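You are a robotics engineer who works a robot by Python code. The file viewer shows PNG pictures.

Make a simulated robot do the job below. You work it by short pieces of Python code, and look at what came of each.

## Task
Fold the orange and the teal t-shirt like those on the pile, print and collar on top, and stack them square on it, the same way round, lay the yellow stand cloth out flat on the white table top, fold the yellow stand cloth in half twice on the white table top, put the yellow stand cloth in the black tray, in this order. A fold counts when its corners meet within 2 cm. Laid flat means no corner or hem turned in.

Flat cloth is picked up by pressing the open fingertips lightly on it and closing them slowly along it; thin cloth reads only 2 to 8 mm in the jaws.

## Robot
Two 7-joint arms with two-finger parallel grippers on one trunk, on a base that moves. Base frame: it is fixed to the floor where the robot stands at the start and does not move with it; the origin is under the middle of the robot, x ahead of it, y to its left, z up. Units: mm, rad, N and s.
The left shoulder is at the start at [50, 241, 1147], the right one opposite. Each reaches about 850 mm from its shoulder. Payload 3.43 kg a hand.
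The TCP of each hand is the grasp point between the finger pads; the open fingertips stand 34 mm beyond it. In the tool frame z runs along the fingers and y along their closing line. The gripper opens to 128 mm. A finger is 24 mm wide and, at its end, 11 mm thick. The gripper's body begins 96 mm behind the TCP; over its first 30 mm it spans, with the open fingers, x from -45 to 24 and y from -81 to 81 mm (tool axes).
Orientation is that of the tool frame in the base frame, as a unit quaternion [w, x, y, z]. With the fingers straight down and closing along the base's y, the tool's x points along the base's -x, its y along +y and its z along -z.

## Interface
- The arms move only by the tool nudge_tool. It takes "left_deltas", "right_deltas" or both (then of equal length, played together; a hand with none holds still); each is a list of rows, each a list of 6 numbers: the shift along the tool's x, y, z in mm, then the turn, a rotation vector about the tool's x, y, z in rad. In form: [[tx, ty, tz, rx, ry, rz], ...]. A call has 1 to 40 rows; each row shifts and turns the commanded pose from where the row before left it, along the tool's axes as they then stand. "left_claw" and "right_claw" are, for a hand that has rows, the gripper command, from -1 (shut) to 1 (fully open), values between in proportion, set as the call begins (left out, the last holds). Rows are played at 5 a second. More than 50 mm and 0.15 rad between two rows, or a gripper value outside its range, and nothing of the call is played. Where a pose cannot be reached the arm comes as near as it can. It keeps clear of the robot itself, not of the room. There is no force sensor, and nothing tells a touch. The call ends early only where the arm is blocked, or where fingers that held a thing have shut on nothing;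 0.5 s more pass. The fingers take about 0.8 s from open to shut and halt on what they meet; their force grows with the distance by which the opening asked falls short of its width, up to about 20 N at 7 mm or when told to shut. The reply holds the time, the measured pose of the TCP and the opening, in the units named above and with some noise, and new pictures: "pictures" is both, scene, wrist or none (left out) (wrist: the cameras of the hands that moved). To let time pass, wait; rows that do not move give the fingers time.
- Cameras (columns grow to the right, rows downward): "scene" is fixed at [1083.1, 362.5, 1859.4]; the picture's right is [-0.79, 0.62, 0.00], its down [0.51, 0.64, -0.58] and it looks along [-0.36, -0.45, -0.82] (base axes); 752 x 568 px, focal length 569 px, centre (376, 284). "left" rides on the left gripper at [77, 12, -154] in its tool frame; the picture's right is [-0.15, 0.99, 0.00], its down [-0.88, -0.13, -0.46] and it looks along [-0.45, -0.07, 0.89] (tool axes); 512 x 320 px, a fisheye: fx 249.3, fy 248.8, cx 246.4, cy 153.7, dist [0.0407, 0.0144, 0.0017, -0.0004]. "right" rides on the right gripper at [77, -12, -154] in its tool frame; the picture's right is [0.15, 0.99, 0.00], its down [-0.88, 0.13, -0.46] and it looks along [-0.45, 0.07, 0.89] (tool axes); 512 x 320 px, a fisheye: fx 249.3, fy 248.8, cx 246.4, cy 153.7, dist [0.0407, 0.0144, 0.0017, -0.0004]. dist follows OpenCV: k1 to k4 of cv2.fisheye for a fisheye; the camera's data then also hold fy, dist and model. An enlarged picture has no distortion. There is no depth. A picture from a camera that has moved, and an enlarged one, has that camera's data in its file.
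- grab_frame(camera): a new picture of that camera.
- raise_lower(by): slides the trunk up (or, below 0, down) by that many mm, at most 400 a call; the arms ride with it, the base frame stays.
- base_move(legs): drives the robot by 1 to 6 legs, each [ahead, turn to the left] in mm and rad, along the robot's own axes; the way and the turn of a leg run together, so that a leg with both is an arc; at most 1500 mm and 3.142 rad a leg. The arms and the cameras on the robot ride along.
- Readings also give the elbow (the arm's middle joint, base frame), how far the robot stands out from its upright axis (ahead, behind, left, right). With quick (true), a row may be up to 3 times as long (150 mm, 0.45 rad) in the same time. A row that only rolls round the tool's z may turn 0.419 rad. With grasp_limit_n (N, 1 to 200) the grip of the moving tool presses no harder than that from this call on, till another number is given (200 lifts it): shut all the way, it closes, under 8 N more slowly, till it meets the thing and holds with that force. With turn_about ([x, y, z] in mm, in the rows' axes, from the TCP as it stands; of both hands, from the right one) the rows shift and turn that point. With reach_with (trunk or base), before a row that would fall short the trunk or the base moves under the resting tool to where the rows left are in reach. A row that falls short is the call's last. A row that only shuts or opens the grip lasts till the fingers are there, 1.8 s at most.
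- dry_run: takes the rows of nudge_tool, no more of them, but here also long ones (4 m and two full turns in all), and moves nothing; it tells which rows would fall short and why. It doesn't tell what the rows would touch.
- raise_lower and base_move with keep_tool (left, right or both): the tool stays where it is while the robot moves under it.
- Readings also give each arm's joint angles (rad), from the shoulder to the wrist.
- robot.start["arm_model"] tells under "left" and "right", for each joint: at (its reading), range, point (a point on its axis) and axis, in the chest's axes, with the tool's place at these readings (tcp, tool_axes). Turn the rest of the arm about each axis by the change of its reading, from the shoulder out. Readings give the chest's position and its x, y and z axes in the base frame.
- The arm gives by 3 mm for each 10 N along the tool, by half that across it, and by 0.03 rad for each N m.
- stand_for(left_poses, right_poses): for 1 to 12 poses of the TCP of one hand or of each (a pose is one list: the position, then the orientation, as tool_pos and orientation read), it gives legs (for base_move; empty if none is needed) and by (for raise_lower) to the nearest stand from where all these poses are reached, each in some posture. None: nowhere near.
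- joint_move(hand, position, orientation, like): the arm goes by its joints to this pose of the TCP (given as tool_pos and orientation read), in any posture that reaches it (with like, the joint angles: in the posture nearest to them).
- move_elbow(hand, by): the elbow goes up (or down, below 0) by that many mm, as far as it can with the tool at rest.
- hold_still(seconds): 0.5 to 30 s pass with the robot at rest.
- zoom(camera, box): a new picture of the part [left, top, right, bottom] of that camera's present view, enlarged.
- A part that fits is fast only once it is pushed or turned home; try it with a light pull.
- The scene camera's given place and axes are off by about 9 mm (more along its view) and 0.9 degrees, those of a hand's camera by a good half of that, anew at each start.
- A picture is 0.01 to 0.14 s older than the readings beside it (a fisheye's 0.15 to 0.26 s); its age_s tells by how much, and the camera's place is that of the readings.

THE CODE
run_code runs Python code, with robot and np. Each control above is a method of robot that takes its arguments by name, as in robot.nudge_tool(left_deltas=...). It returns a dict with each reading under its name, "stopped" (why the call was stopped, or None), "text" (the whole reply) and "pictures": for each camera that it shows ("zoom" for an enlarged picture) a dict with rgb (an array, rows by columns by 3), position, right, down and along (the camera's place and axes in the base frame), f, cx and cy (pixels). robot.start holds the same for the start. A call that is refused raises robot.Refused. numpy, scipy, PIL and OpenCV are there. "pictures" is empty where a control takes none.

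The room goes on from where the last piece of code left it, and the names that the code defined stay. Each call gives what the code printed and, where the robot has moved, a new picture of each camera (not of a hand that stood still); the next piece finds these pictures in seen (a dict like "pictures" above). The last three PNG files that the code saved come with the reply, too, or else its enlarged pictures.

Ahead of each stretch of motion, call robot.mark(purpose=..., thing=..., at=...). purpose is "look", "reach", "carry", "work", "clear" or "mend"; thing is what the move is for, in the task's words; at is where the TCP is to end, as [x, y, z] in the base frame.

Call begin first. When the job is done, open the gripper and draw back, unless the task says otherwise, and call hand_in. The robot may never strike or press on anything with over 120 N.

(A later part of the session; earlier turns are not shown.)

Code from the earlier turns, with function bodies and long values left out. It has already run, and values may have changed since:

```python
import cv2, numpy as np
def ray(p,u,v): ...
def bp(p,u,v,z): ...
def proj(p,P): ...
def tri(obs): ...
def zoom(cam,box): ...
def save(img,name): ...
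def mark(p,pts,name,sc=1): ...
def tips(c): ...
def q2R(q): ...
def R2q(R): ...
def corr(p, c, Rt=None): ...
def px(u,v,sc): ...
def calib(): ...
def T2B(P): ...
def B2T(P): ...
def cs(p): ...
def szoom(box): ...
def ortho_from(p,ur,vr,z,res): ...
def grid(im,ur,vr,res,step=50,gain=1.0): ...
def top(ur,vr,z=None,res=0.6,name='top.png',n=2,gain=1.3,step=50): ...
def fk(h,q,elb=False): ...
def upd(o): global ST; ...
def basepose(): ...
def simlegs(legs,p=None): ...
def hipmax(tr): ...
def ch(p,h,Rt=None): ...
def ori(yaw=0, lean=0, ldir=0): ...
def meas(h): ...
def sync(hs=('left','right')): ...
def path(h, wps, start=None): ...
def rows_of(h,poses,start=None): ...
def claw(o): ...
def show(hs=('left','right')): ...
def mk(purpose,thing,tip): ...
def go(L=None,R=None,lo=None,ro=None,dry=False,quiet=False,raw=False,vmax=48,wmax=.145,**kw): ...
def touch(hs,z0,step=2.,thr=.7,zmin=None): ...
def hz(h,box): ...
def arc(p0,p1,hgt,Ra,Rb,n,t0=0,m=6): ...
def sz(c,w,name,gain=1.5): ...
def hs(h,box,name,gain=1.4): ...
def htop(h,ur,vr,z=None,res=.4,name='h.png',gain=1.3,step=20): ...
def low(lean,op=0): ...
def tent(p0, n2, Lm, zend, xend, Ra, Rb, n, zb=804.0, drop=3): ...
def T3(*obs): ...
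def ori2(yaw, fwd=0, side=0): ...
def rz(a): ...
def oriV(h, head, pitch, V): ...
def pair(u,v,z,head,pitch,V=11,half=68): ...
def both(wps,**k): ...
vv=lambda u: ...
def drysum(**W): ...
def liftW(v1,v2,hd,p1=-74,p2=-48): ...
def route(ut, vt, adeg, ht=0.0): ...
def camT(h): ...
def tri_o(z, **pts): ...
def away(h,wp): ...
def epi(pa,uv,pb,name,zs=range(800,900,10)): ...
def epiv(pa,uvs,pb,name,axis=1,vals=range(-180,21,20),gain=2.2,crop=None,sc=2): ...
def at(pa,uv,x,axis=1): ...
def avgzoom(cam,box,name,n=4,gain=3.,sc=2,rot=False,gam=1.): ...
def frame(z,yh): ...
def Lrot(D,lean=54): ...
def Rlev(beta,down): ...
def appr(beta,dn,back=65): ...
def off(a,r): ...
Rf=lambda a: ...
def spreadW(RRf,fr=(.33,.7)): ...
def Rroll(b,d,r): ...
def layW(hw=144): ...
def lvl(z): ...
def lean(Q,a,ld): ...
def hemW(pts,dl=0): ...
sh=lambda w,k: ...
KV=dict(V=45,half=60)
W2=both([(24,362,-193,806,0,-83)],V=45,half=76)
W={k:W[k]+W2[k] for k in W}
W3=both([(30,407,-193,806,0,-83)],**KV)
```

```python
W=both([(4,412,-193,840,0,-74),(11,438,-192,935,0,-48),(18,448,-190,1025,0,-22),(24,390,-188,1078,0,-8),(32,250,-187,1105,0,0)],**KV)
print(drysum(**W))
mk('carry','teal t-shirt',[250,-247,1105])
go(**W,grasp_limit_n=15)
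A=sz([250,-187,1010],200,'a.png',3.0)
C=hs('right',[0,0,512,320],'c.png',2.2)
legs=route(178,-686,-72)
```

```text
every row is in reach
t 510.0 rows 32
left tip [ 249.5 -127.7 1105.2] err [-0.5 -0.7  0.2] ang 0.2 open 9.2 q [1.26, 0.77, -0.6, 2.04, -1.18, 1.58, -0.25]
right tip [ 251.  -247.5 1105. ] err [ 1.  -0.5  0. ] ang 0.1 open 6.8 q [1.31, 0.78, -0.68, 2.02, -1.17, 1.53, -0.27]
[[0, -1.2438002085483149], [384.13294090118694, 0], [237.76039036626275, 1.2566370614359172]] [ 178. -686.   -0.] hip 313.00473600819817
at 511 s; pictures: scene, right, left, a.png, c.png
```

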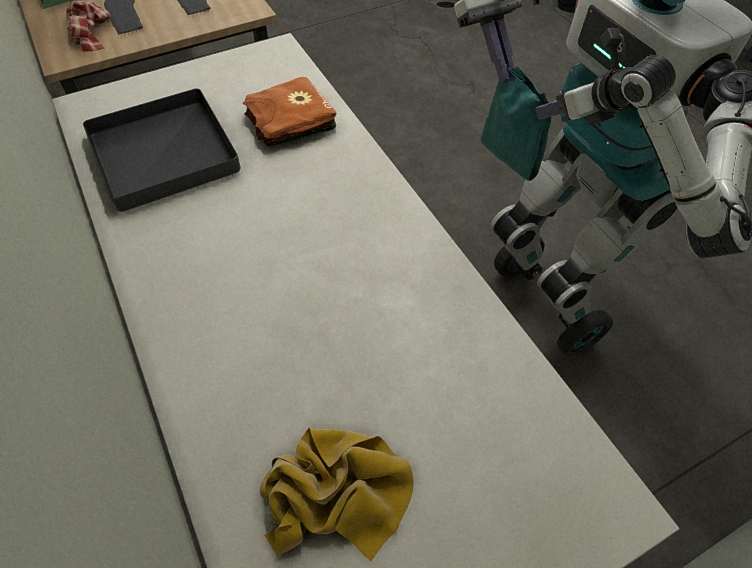

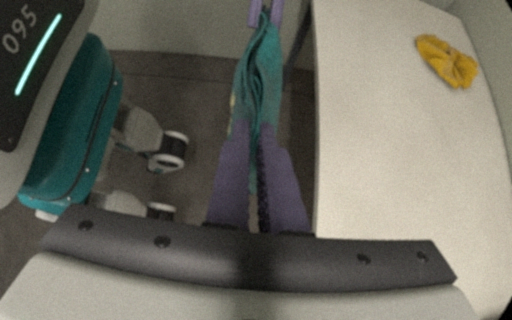

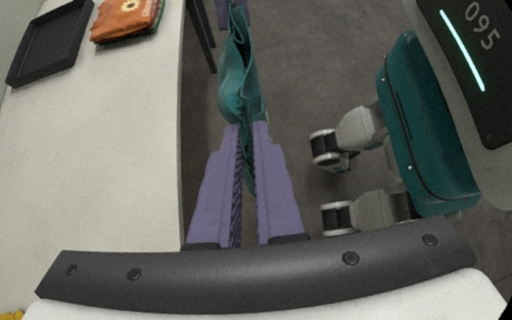

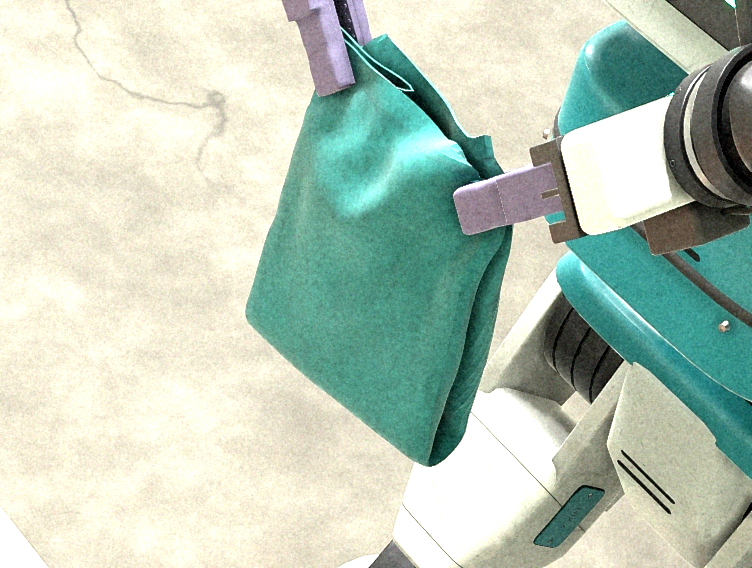

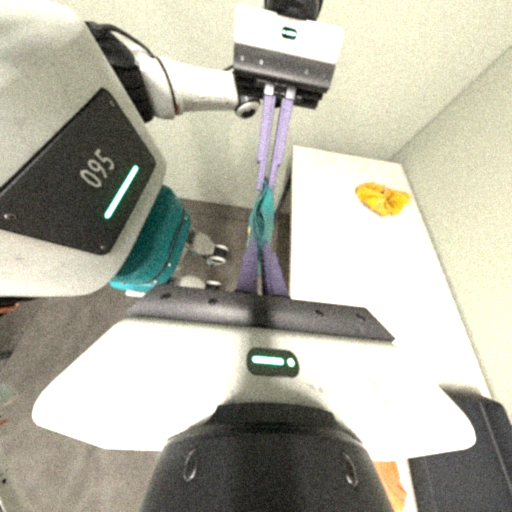

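```python
mk('carry','teal t-shirt',[548,-746,1105])
o=upd(robot.base_move(legs=legs));print(basepose(),o['stopped'])
upd(robot.hold_still(seconds=1.0));sync(['left','right']);show()
A=sz([570,-686,960],170,'a.png',2.0)
C=avgzoom('right',[120,0,420,260],'c.png',gain=2.0,sc=1.8)
B=avgzoom('left',[100,0,400,260],'b.png',gain=1.8,sc=1.8)
```

```text
(np.float64(177.63223119427258), np.float64(-685.2295458026781), np.float64(0.005163147112397626)) None
left tip [ 547.  -618.3 1104.8] err [0. 0. 0.] ang 0.0 open 8.5 q [1.26, 0.78, -0.6, 2.05, -1.19, 1.58, -0.25]
right tip [ 549.8 -738.3 1105.6] err [0. 0. 0.] ang 0.0 open 6.8 q [1.31, 0.78, -0.68, 2.02, -1.17, 1.53, -0.27]
at 521 s; pictures: scene, right, left, a.png, c.png, b.png
```

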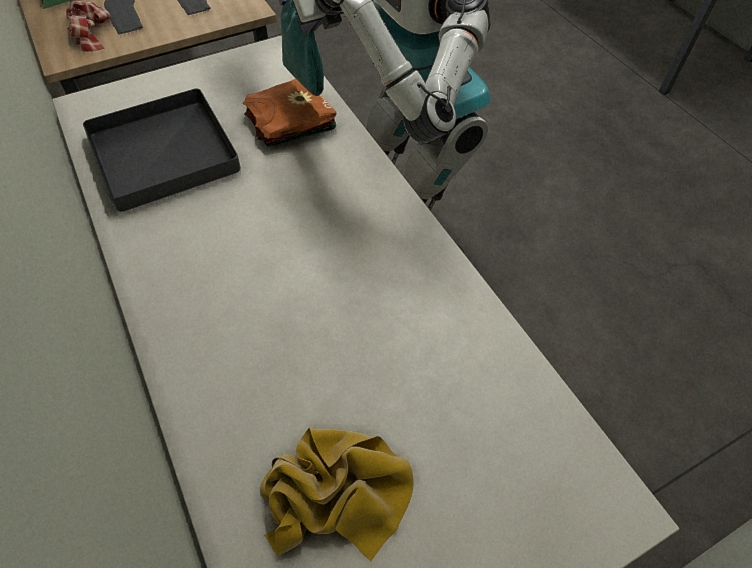

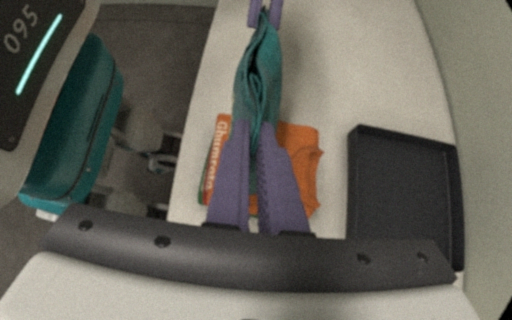

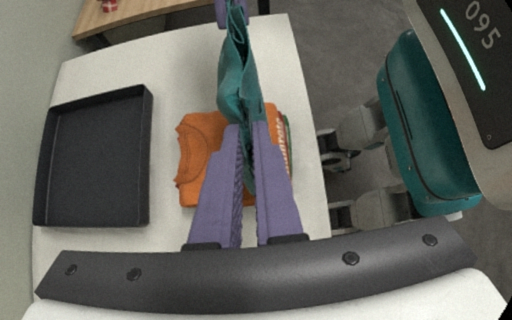

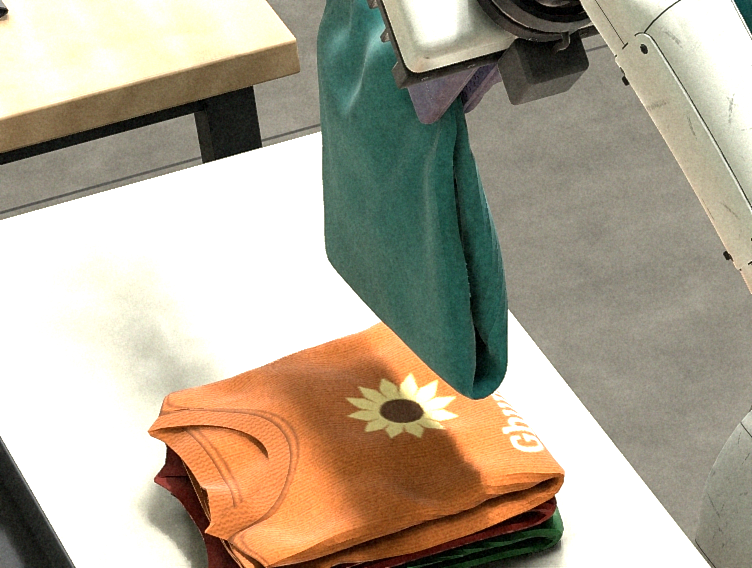

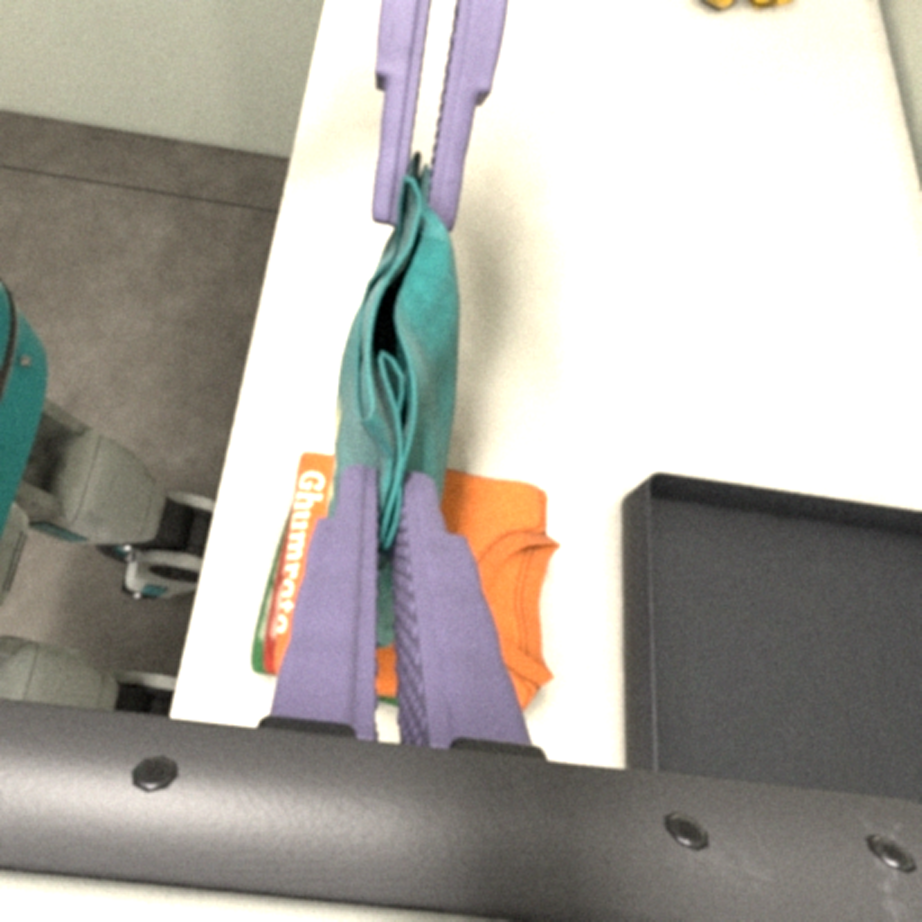

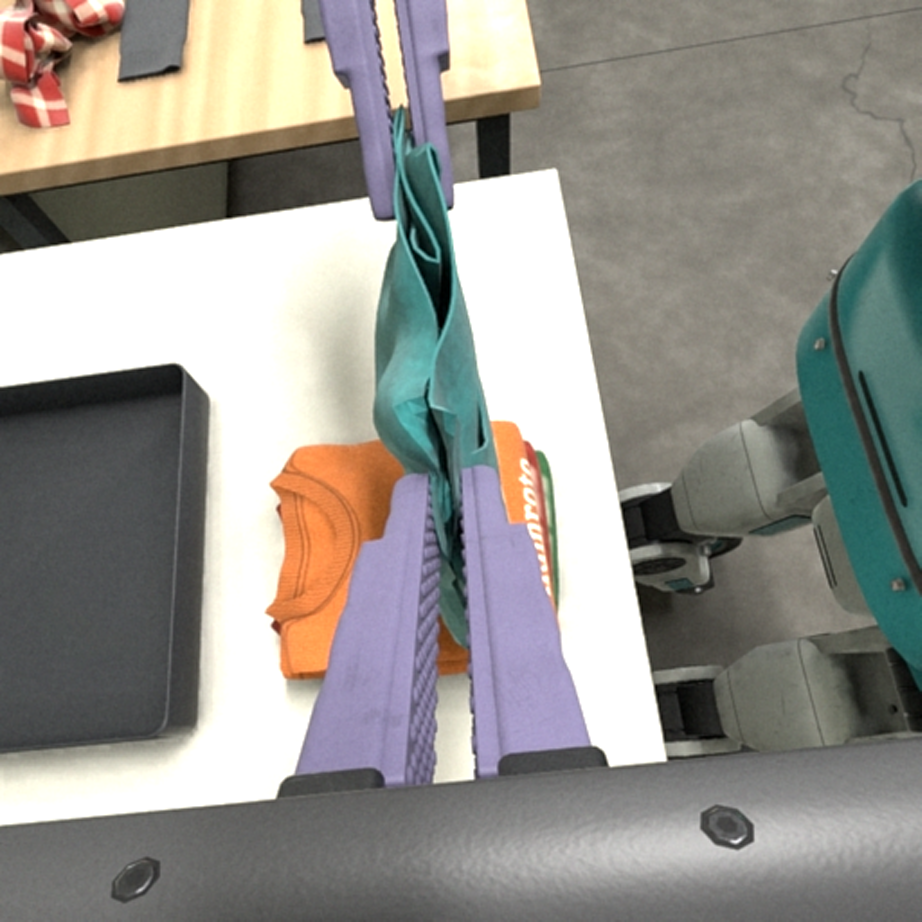

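```python
for nm,c,b in (('collarL',(557,543),(266,610)),('collarR',(551,677),(271,482)),('shL',(546,490),(288,678))):
    X,e=T3((C,c[0]/1.8,c[1]/1.8),(B,b[0]/1.8,b[1]/1.8));print(nm,X,np.round(e,1))
print('scene collarL',T3((A,163,403),(B,271/1.8,482/1.8)),T3((A,150,432),(B,271/1.8,482/1.8)))
htop('left',[450,760],[-830,-550],res=.35,name='b.png',gain=1.5,z=860)
htop('right',[450,760],[-830,-550],res=.35,name='c.png',gain=1.7,z=860)
```

```text
collarL [ 704.5 -648.5  861.6] [0. 0.]
collarR [ 702.8 -752.8  859.2] [0.6 0.6]
shL [ 695.5 -598.9  849.4] [3.1 3.1]
scene collarL (array([ 693.5, -742.1,  881.4]), [np.float64(0.1), np.float64(0.1)]) (array([ 702.8, -753.7,  856.2]), [np.float64(0.6), np.float64(0.6)])
at 521 s; pictures: b.png, c.png
```

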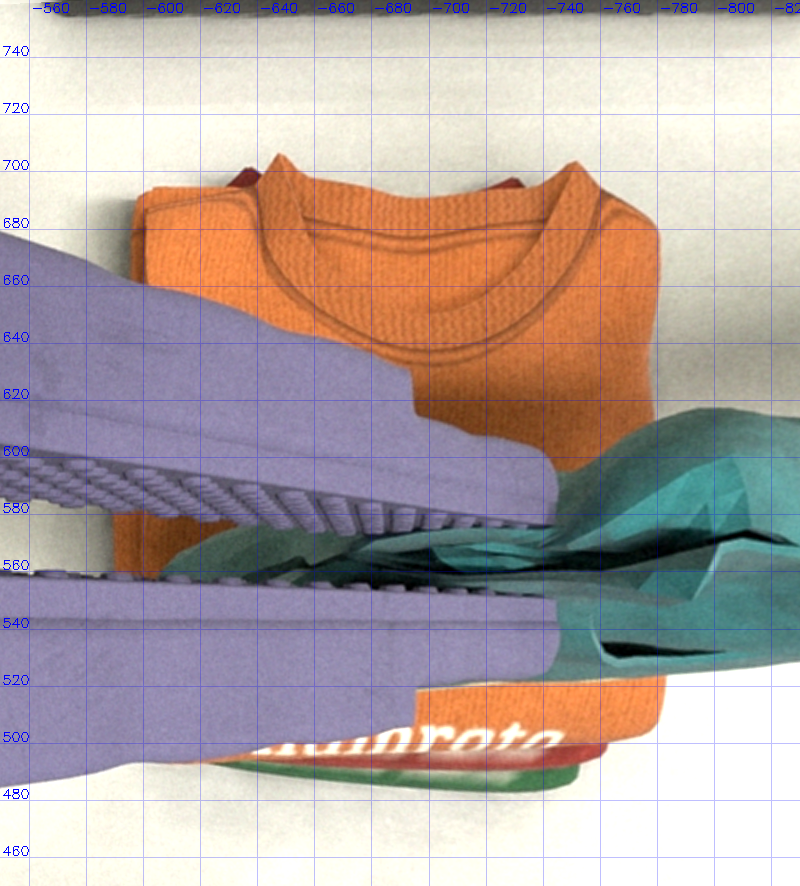

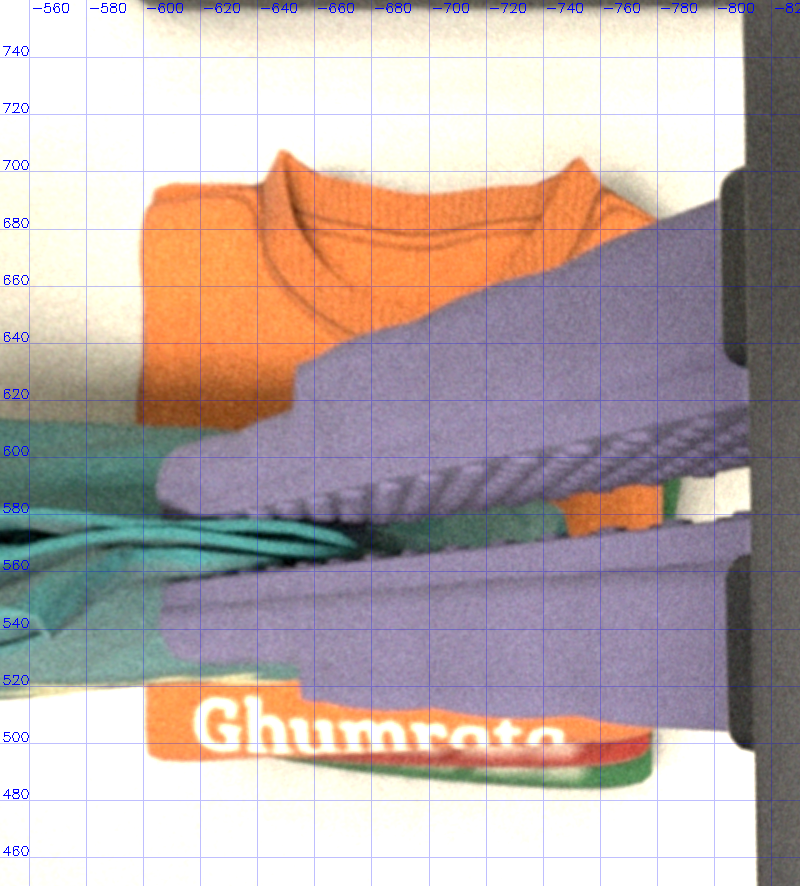

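```python
vp=-687
W=both([(7,491,vp,1064,0,3),(10,491,vp,1043,0,4),(14,530,vp,1021,0,10),(20,590,vp,963,0,20),(25,634,vp,912,0,28),(29,659,vp,892,0,32)],**KV)
print(drysum(**W))
mk('carry','teal t-shirt',[659,vp-60,892])
go(L=W['L'][:5],R=W['R'][:5])
htop('left',[450,760],[-830,-550],res=.35,name='b.png',gain=2.2,z=880)
htop('right',[450,760],[-830,-550],res=.35,name='c.png',gain=2.4,z=880)
A=sz([590,-686,880],150,'a.png',2.2)
```

```text
every row is in reach
t 526.0 rows 25
left tip [ 633.7 -627.5  911.8] err [-0.3 -0.5 -0.2] ang 0.4 open 8.5 q [1.02, 0.54, -0.84, 1.37, -1.25, 1.64, -0.64]
right tip [ 633.3 -746.7  912.4] err [-0.7  0.3  0.4] ang 0.5 open 6.8 q [1.04, 0.58, -0.89, 1.37, -1.2, 1.62, -0.66]
at 526 s; pictures: scene, right, left, b.png, c.png, a.png
```

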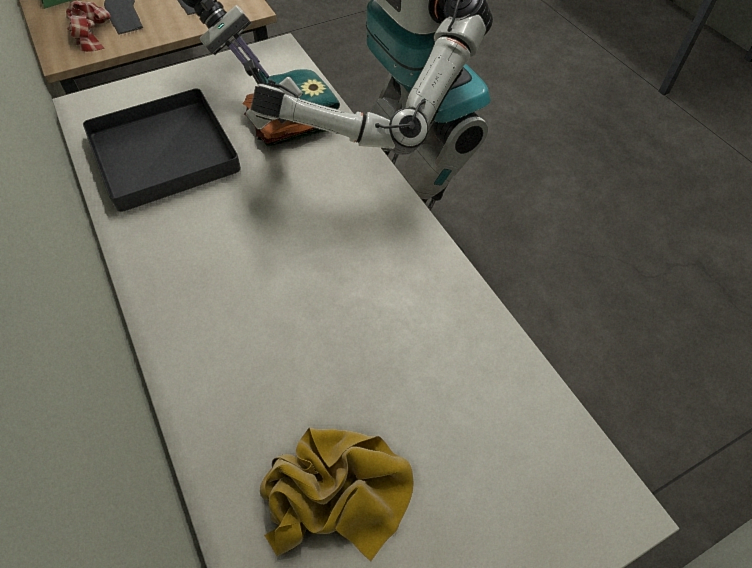

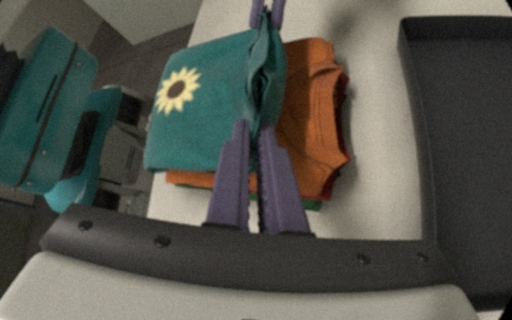

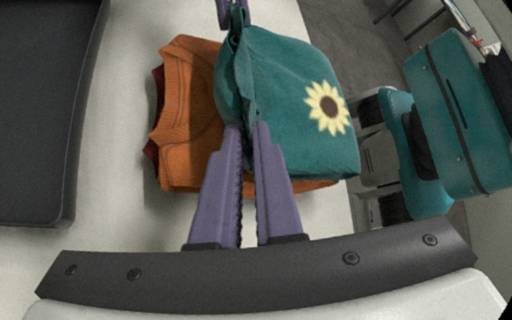

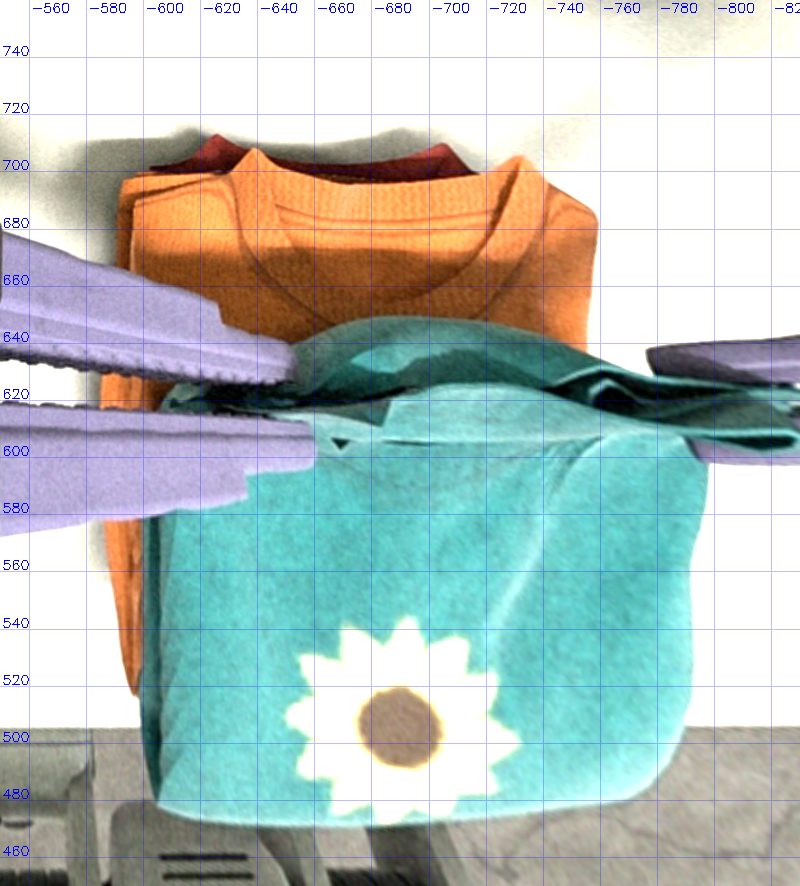

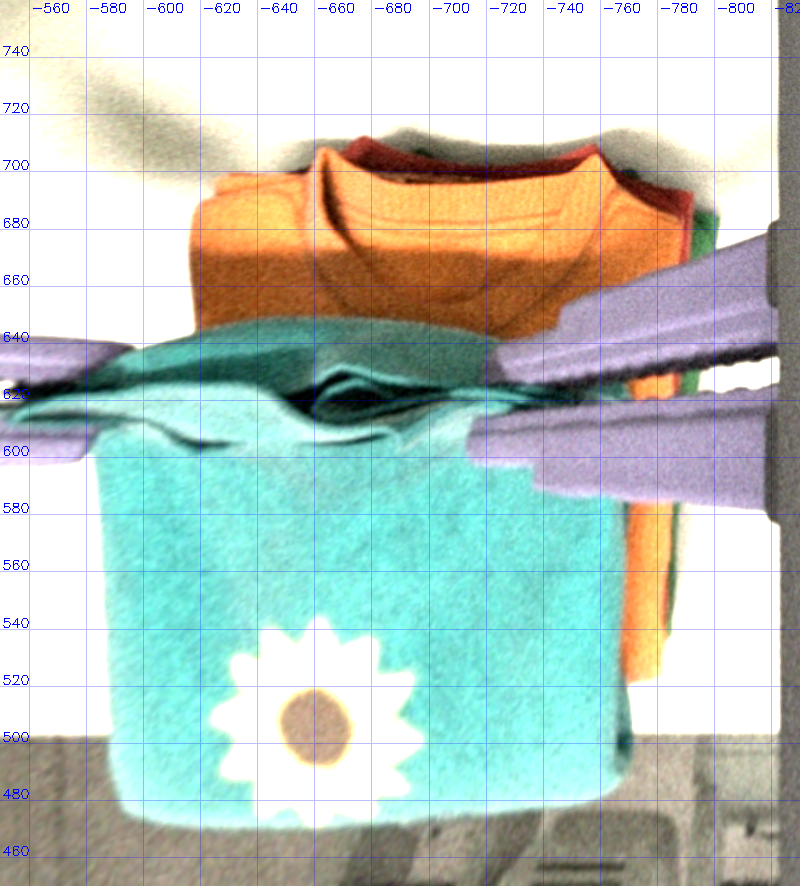

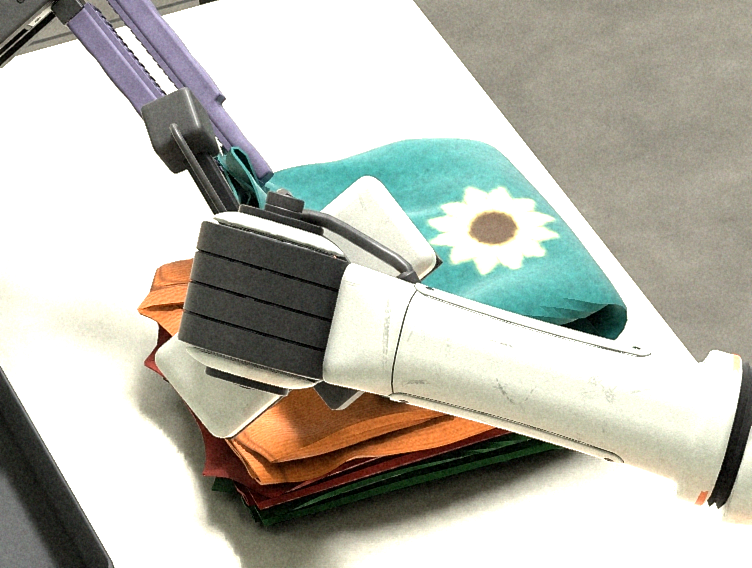

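```python
W=both([(6,668,vp,893,0,32)],**KV);print(drysum(**W))
go(**W)
C=avgzoom('right',[120,10,360,230],'c.png',gain=2.4,sc=2)
B=avgzoom('left',[140,10,380,230],'b.png',gain=2.2,sc=2)
```

```text
every row is in reach
t 528.0 rows 6
left tip [ 667.9 -627.2  893.1] err [-0.1 -0.2  0.1] ang 0.2 open 8.5 q [1.09, 0.42, -0.88, 1.05, -1.25, 1.72, -0.77]
right tip [ 668.  -746.6  893.5] err [-0.   0.4  0.5] ang 0.2 open 6.8 q [1.1, 0.46, -0.92, 1.07, -1.21, 1.69, -0.77]
at 528 s; pictures: scene, right, left, c.png, b.png
```

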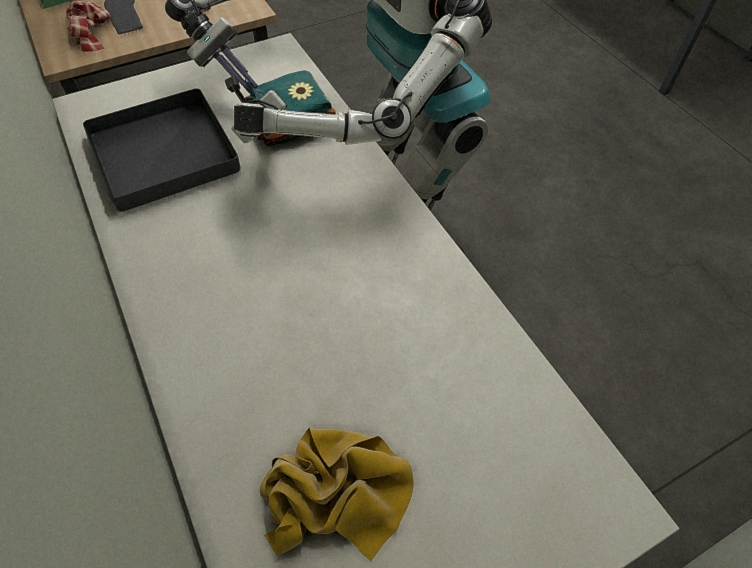

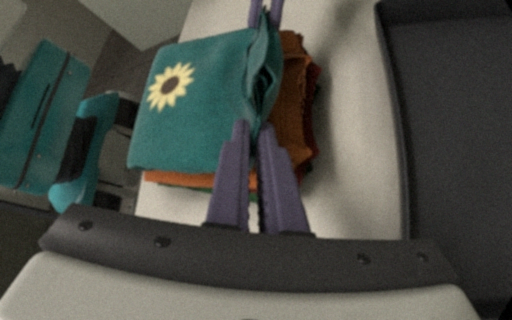

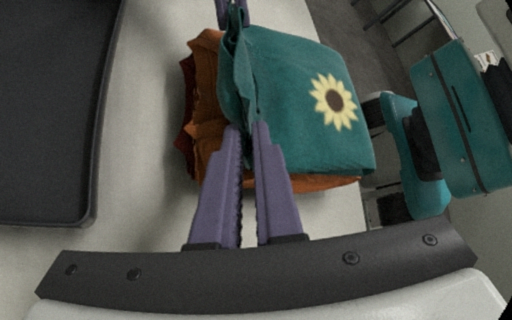

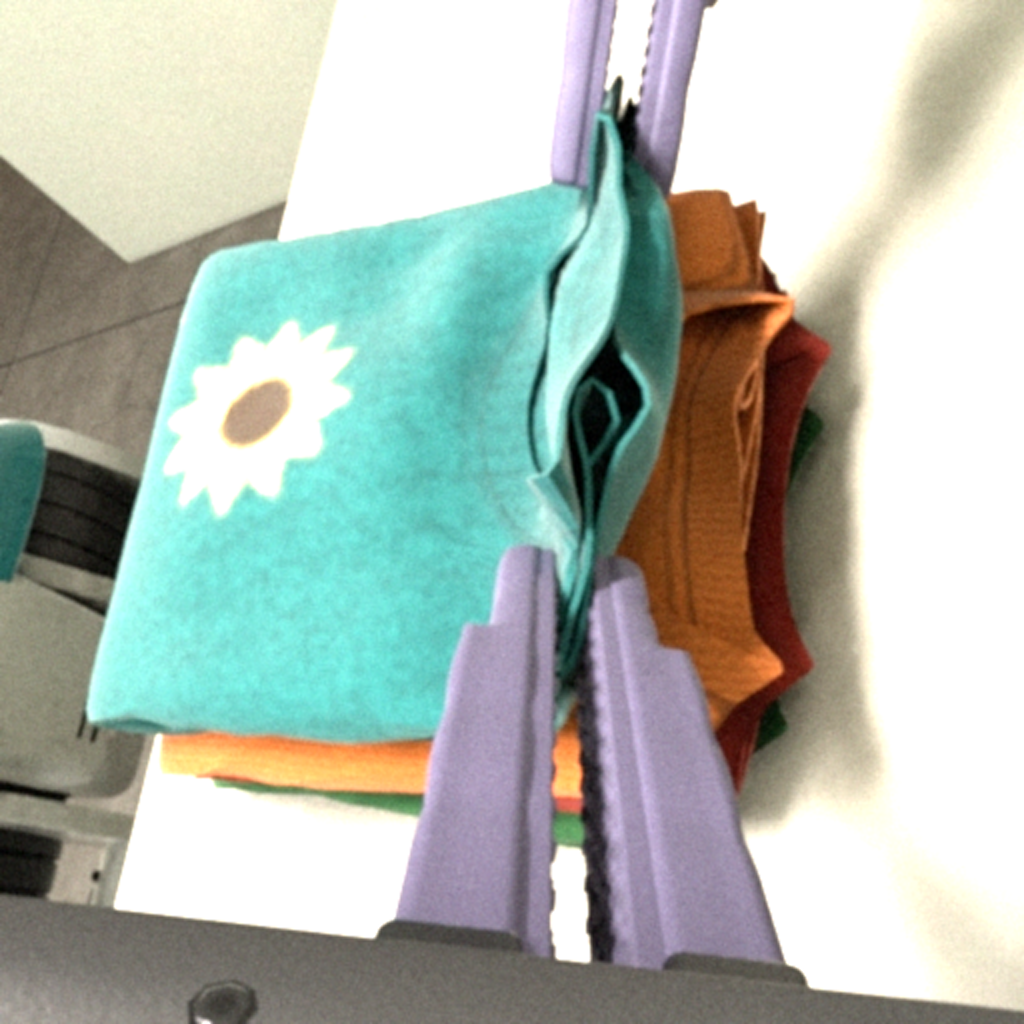

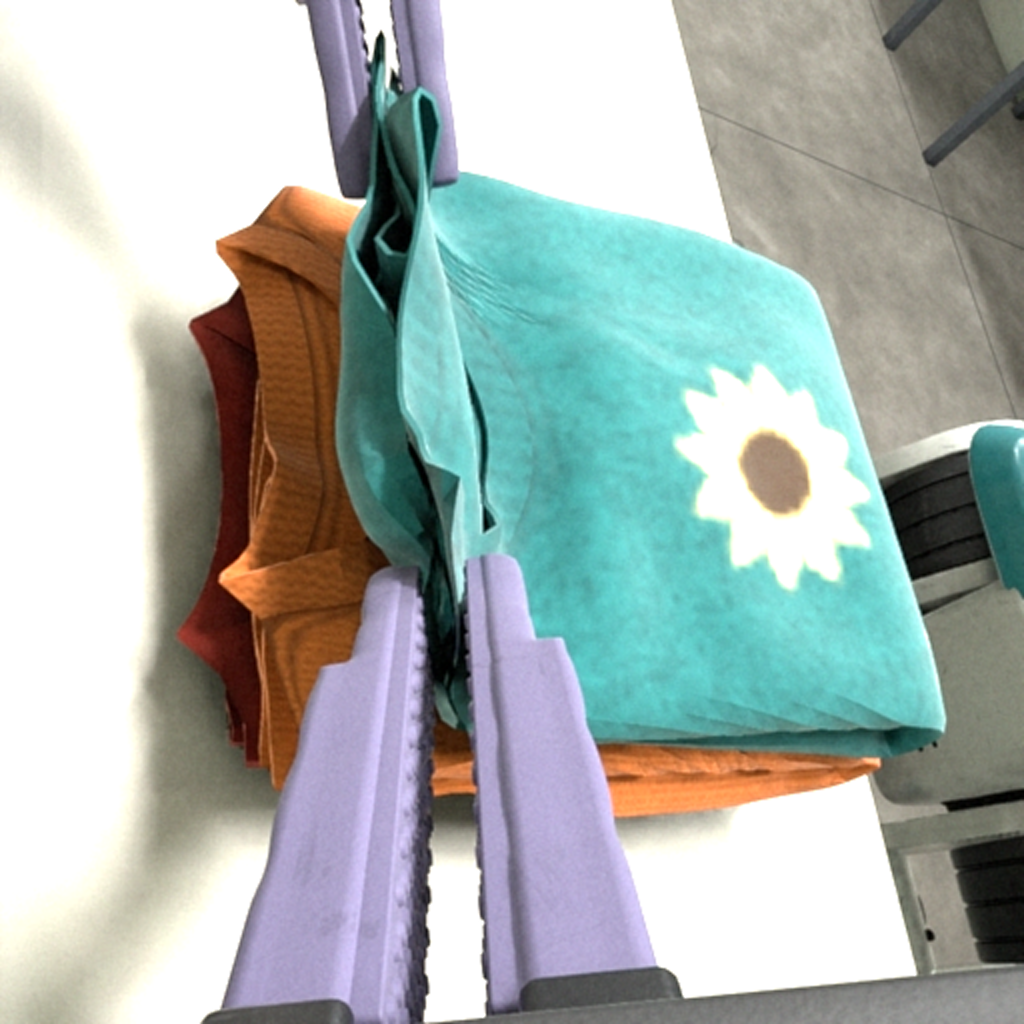

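```python
for nm,c,b in (('flower',(257,413),(775,473)),('foldR',(88,715),(810,285)),('foldL',(212,253),(945,728)),('ocollarL',(793,303),(220,578)),('ocollarR',(782,668),(217,245)),('redL',(830,350),(178,635)),('redR',(812,662),(190,325))):
    X,e=T3((C,c[0]/2,c[1]/2),(B,b[0]/2,b[1]/2));print(nm,X,np.round(e,1))
```

```text
flower [ 560.6 -677.4  899.8] [0.1 0.1]
foldR [ 507.4 -767.3  890.7] [0. 0.]
foldL [ 518.2 -602.9  899.9] [0.7 0.7]
ocollarL [ 709.3 -647.2  858.3] [0.1 0.1]
ocollarR [ 707.3 -751.1  854.5] [0.4 0.4]
redL [ 714.1 -642.8  830.3] [0.2 0.2]
redR [ 710.  -741.5  831.1] [0.1 0.1]
at 528 s; pictures: none, as the robot has not moved
```

```python
mk('clear','teal t-shirt',[680,-840,960])
go(L=[(3,None,None)],R=[(3,None,None)],lo=24,ro=24,quiet=True)
wp=[(5,(10,42,8),None),(10,(10,85,60),None)]
W=dict(L=away('left',wp),R=away('right',wp));print(drysum(**W));go(**W)
C=avgzoom('right',[90,0,370,200],'c.png',gain=2.4,sc=2)
B=avgzoom('left',[130,0,410,200],'b.png',gain=2.2,sc=2)
A=sz([600,-686,880],130,'a.png',2.2)
```

```text
every row is in reach
t 536.8 rows 10
left tip [ 677.2 -542.5  953. ] err [-0.8 -0.5 -0. ] ang 0.2 open 24.5 q [1.23, 0.55, -0.9, 0.97, -1.14, 1.88, -0.82]
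right tip [ 677.1 -831.6  952.7] err [-0.9  0.4 -0.3] ang 0.2 open 23.8 q [1.21, 0.57, -0.88, 0.99, -1.15, 1.88, -0.81]
at 537 s; pictures: scene, right, left, c.png, b.png, a.png
```

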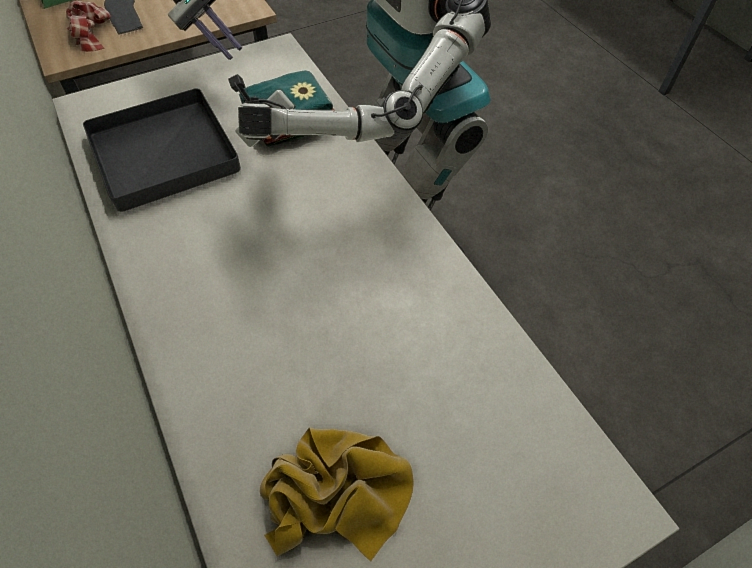

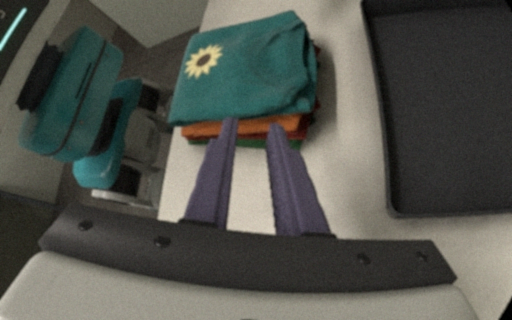

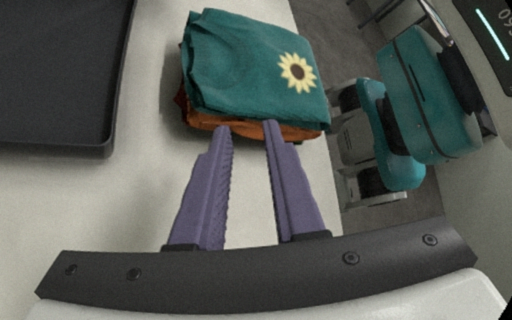

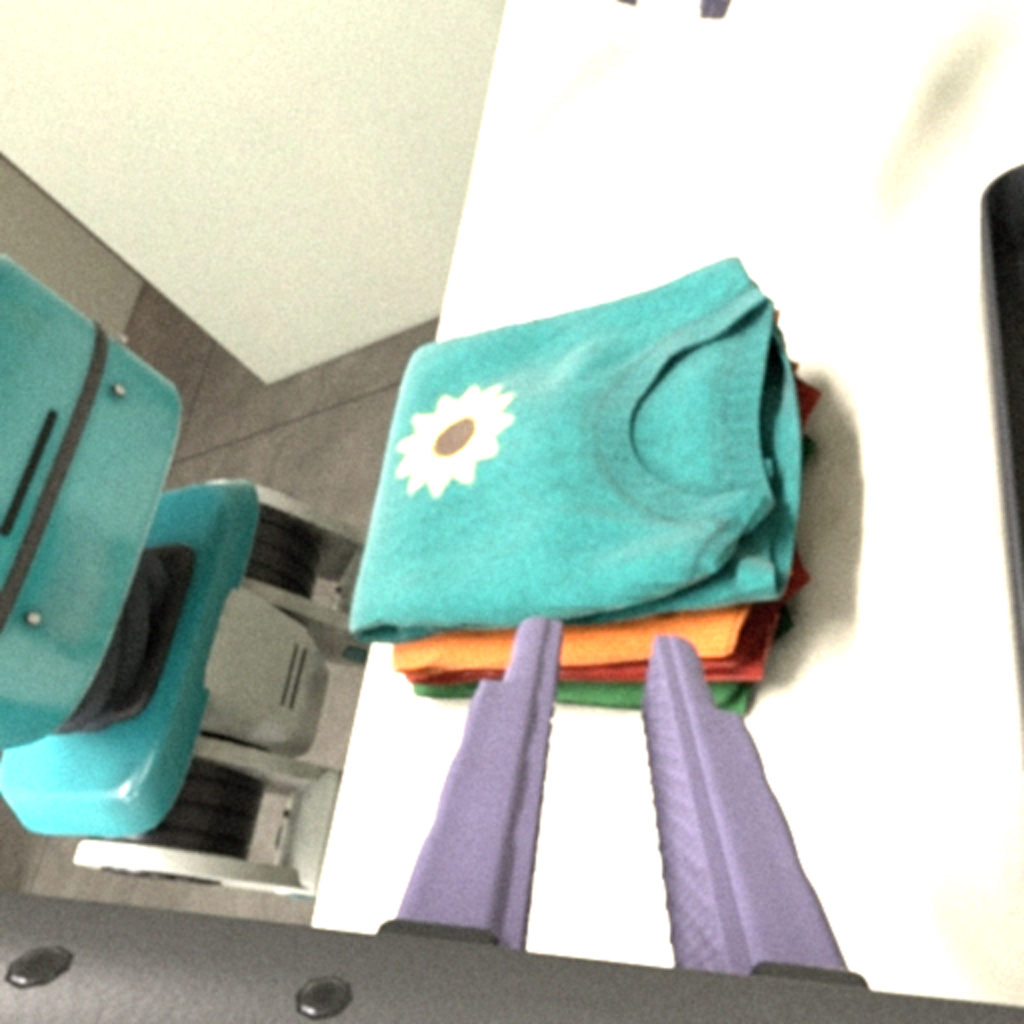

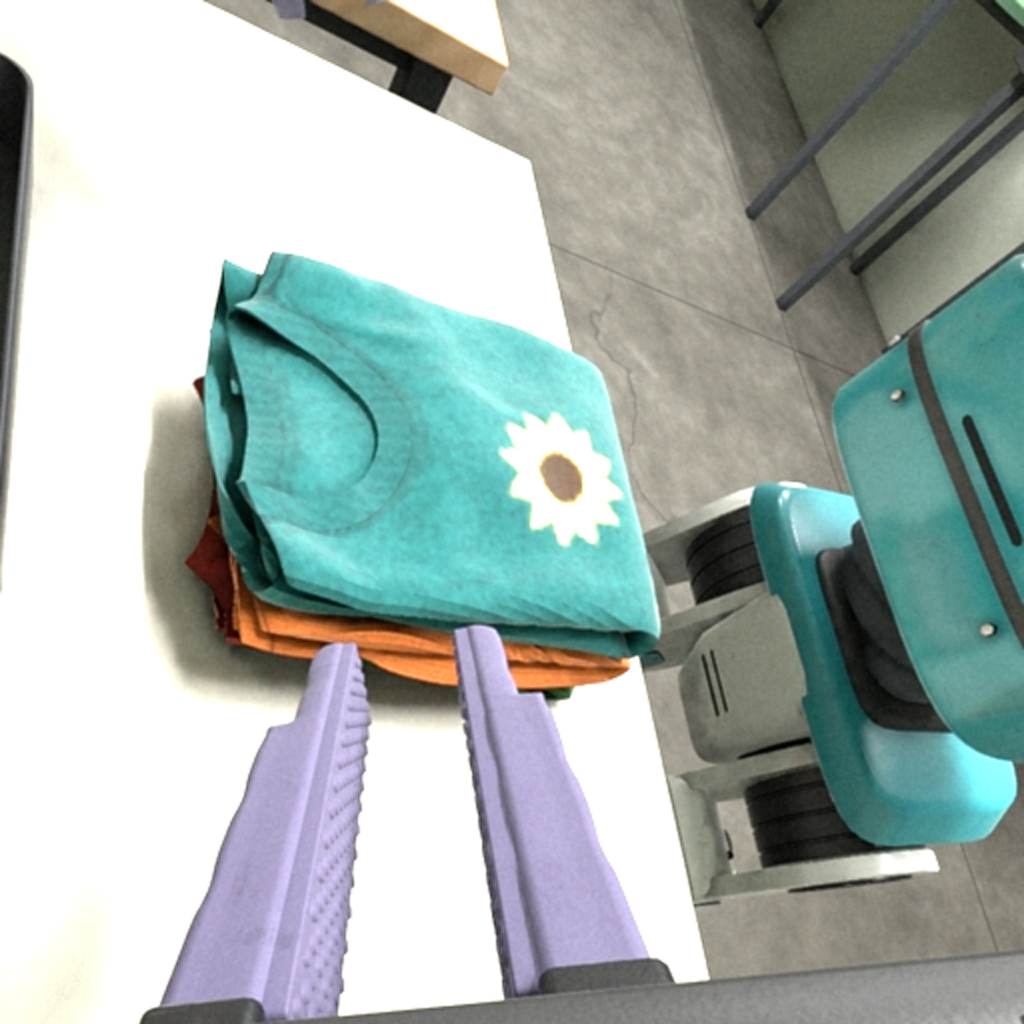

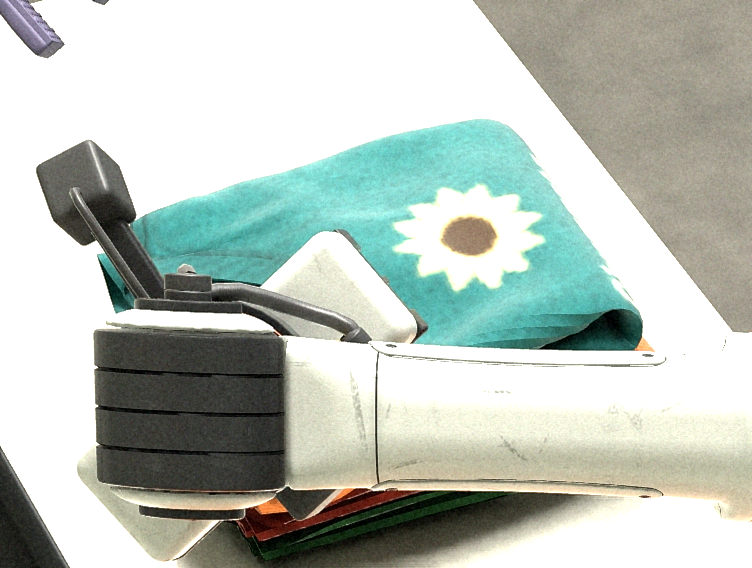

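```python
for nm,c,b in (('flower',(455,437),(561,476)),('collarL',(772,300),(240,480)),('collarR',(772,502),(235,306)),('shL',(735,260),(285,580)),('shR',(690,580),(272,253)),('hemR',(780,595),(225,262)),('foldR',(352,627),(595,368)),('foldL',(415,352),(660,632)),('redL',(820,397),(186,563)),('redR',(810,575),(194,383))):
    X,e=T3((C,c[0]/2,c[1]/2),(B,b[0]/2,b[1]/2));print(nm,X,np.round(e,1))
htop('left',[450,760],[-830,-550],res=.35,name='b.png',gain=2.2,z=890)
htop('right',[450,760],[-830,-550],res=.35,name='c.png',gain=2.4,z=890)
```

```text
flower [ 555.8 -676.6  899.4] [0. 0.]
collarL [ 705.  -644.1  891.4] [0. 0.]
collarR [ 703.9 -736.4  883.7] [1.4 1.4]
shL [ 687.4 -608.   886.3] [0.7 0.7]
shR [ 681.7 -769.6  889.3] [4.8 4.8]
hemR [ 705.3 -771.4  874.1] [1.6 1.6]
foldR [ 505.  -767.   889.5] [0.7 0.7]
foldL [ 510.5 -603.6  895.3] [0.5 0.5]
redL [ 713.5 -643.2  830.2] [0.1 0.1]
redR [ 709.8 -740.1  832.4] [0.2 0.2]
at 537 s; pictures: b.png, c.png
```

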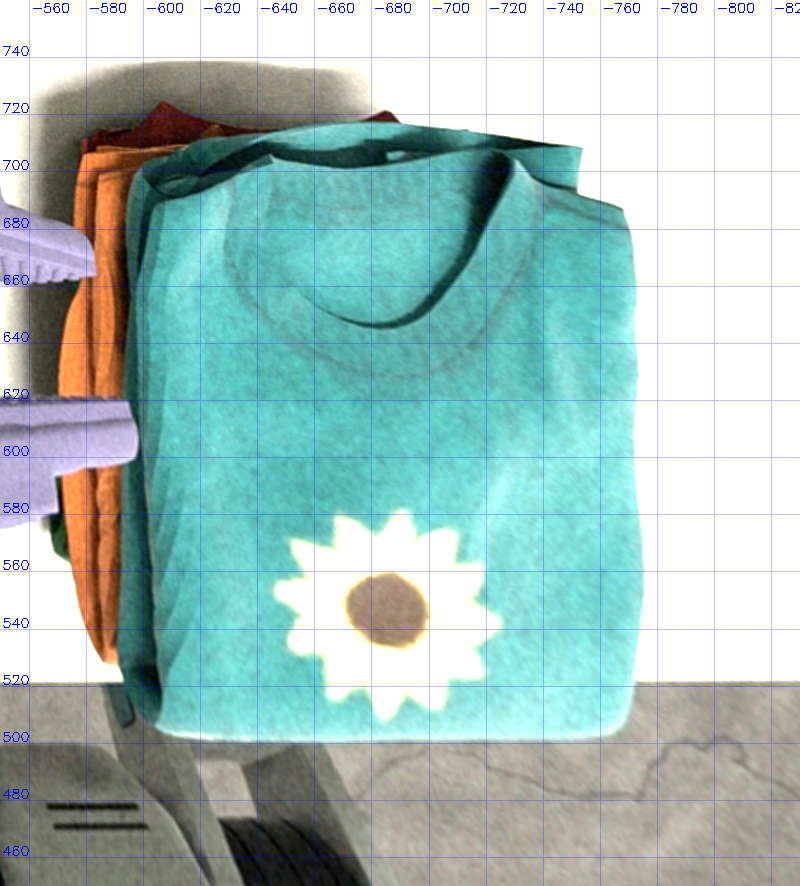

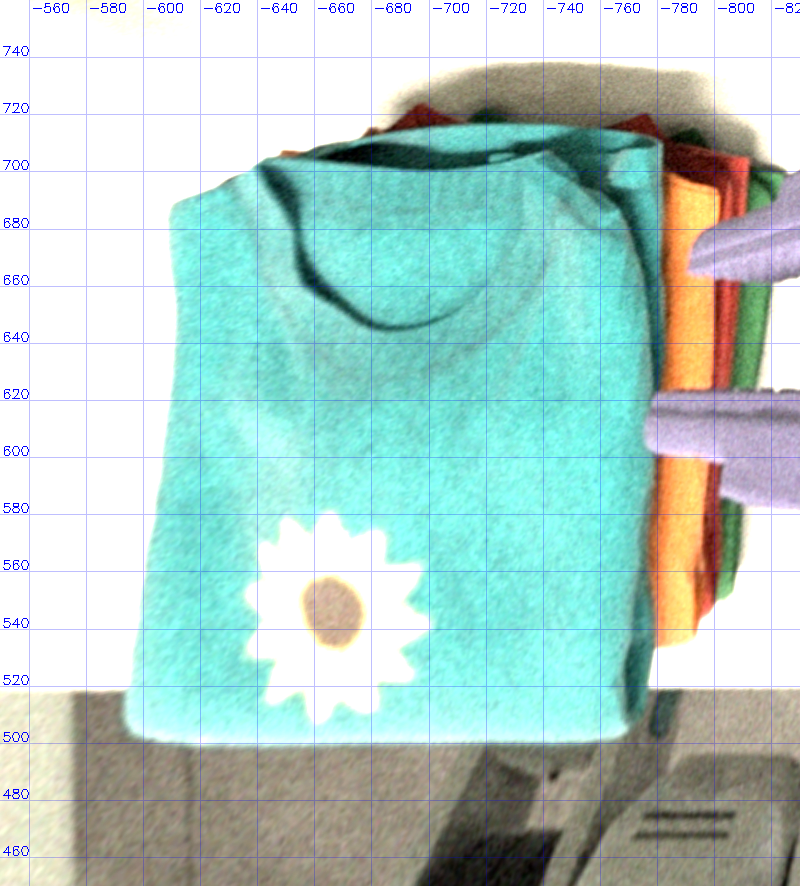

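```python
A=avgzoom('scene',[245,415,435,568],'a.png',gain=2.0,sc=2)
top([730,1110],[90,450],name='b.png',gain=1.8,res=.3,z=815,step=50)
```

```text
at 537 s; pictures: a.png, b.png
```

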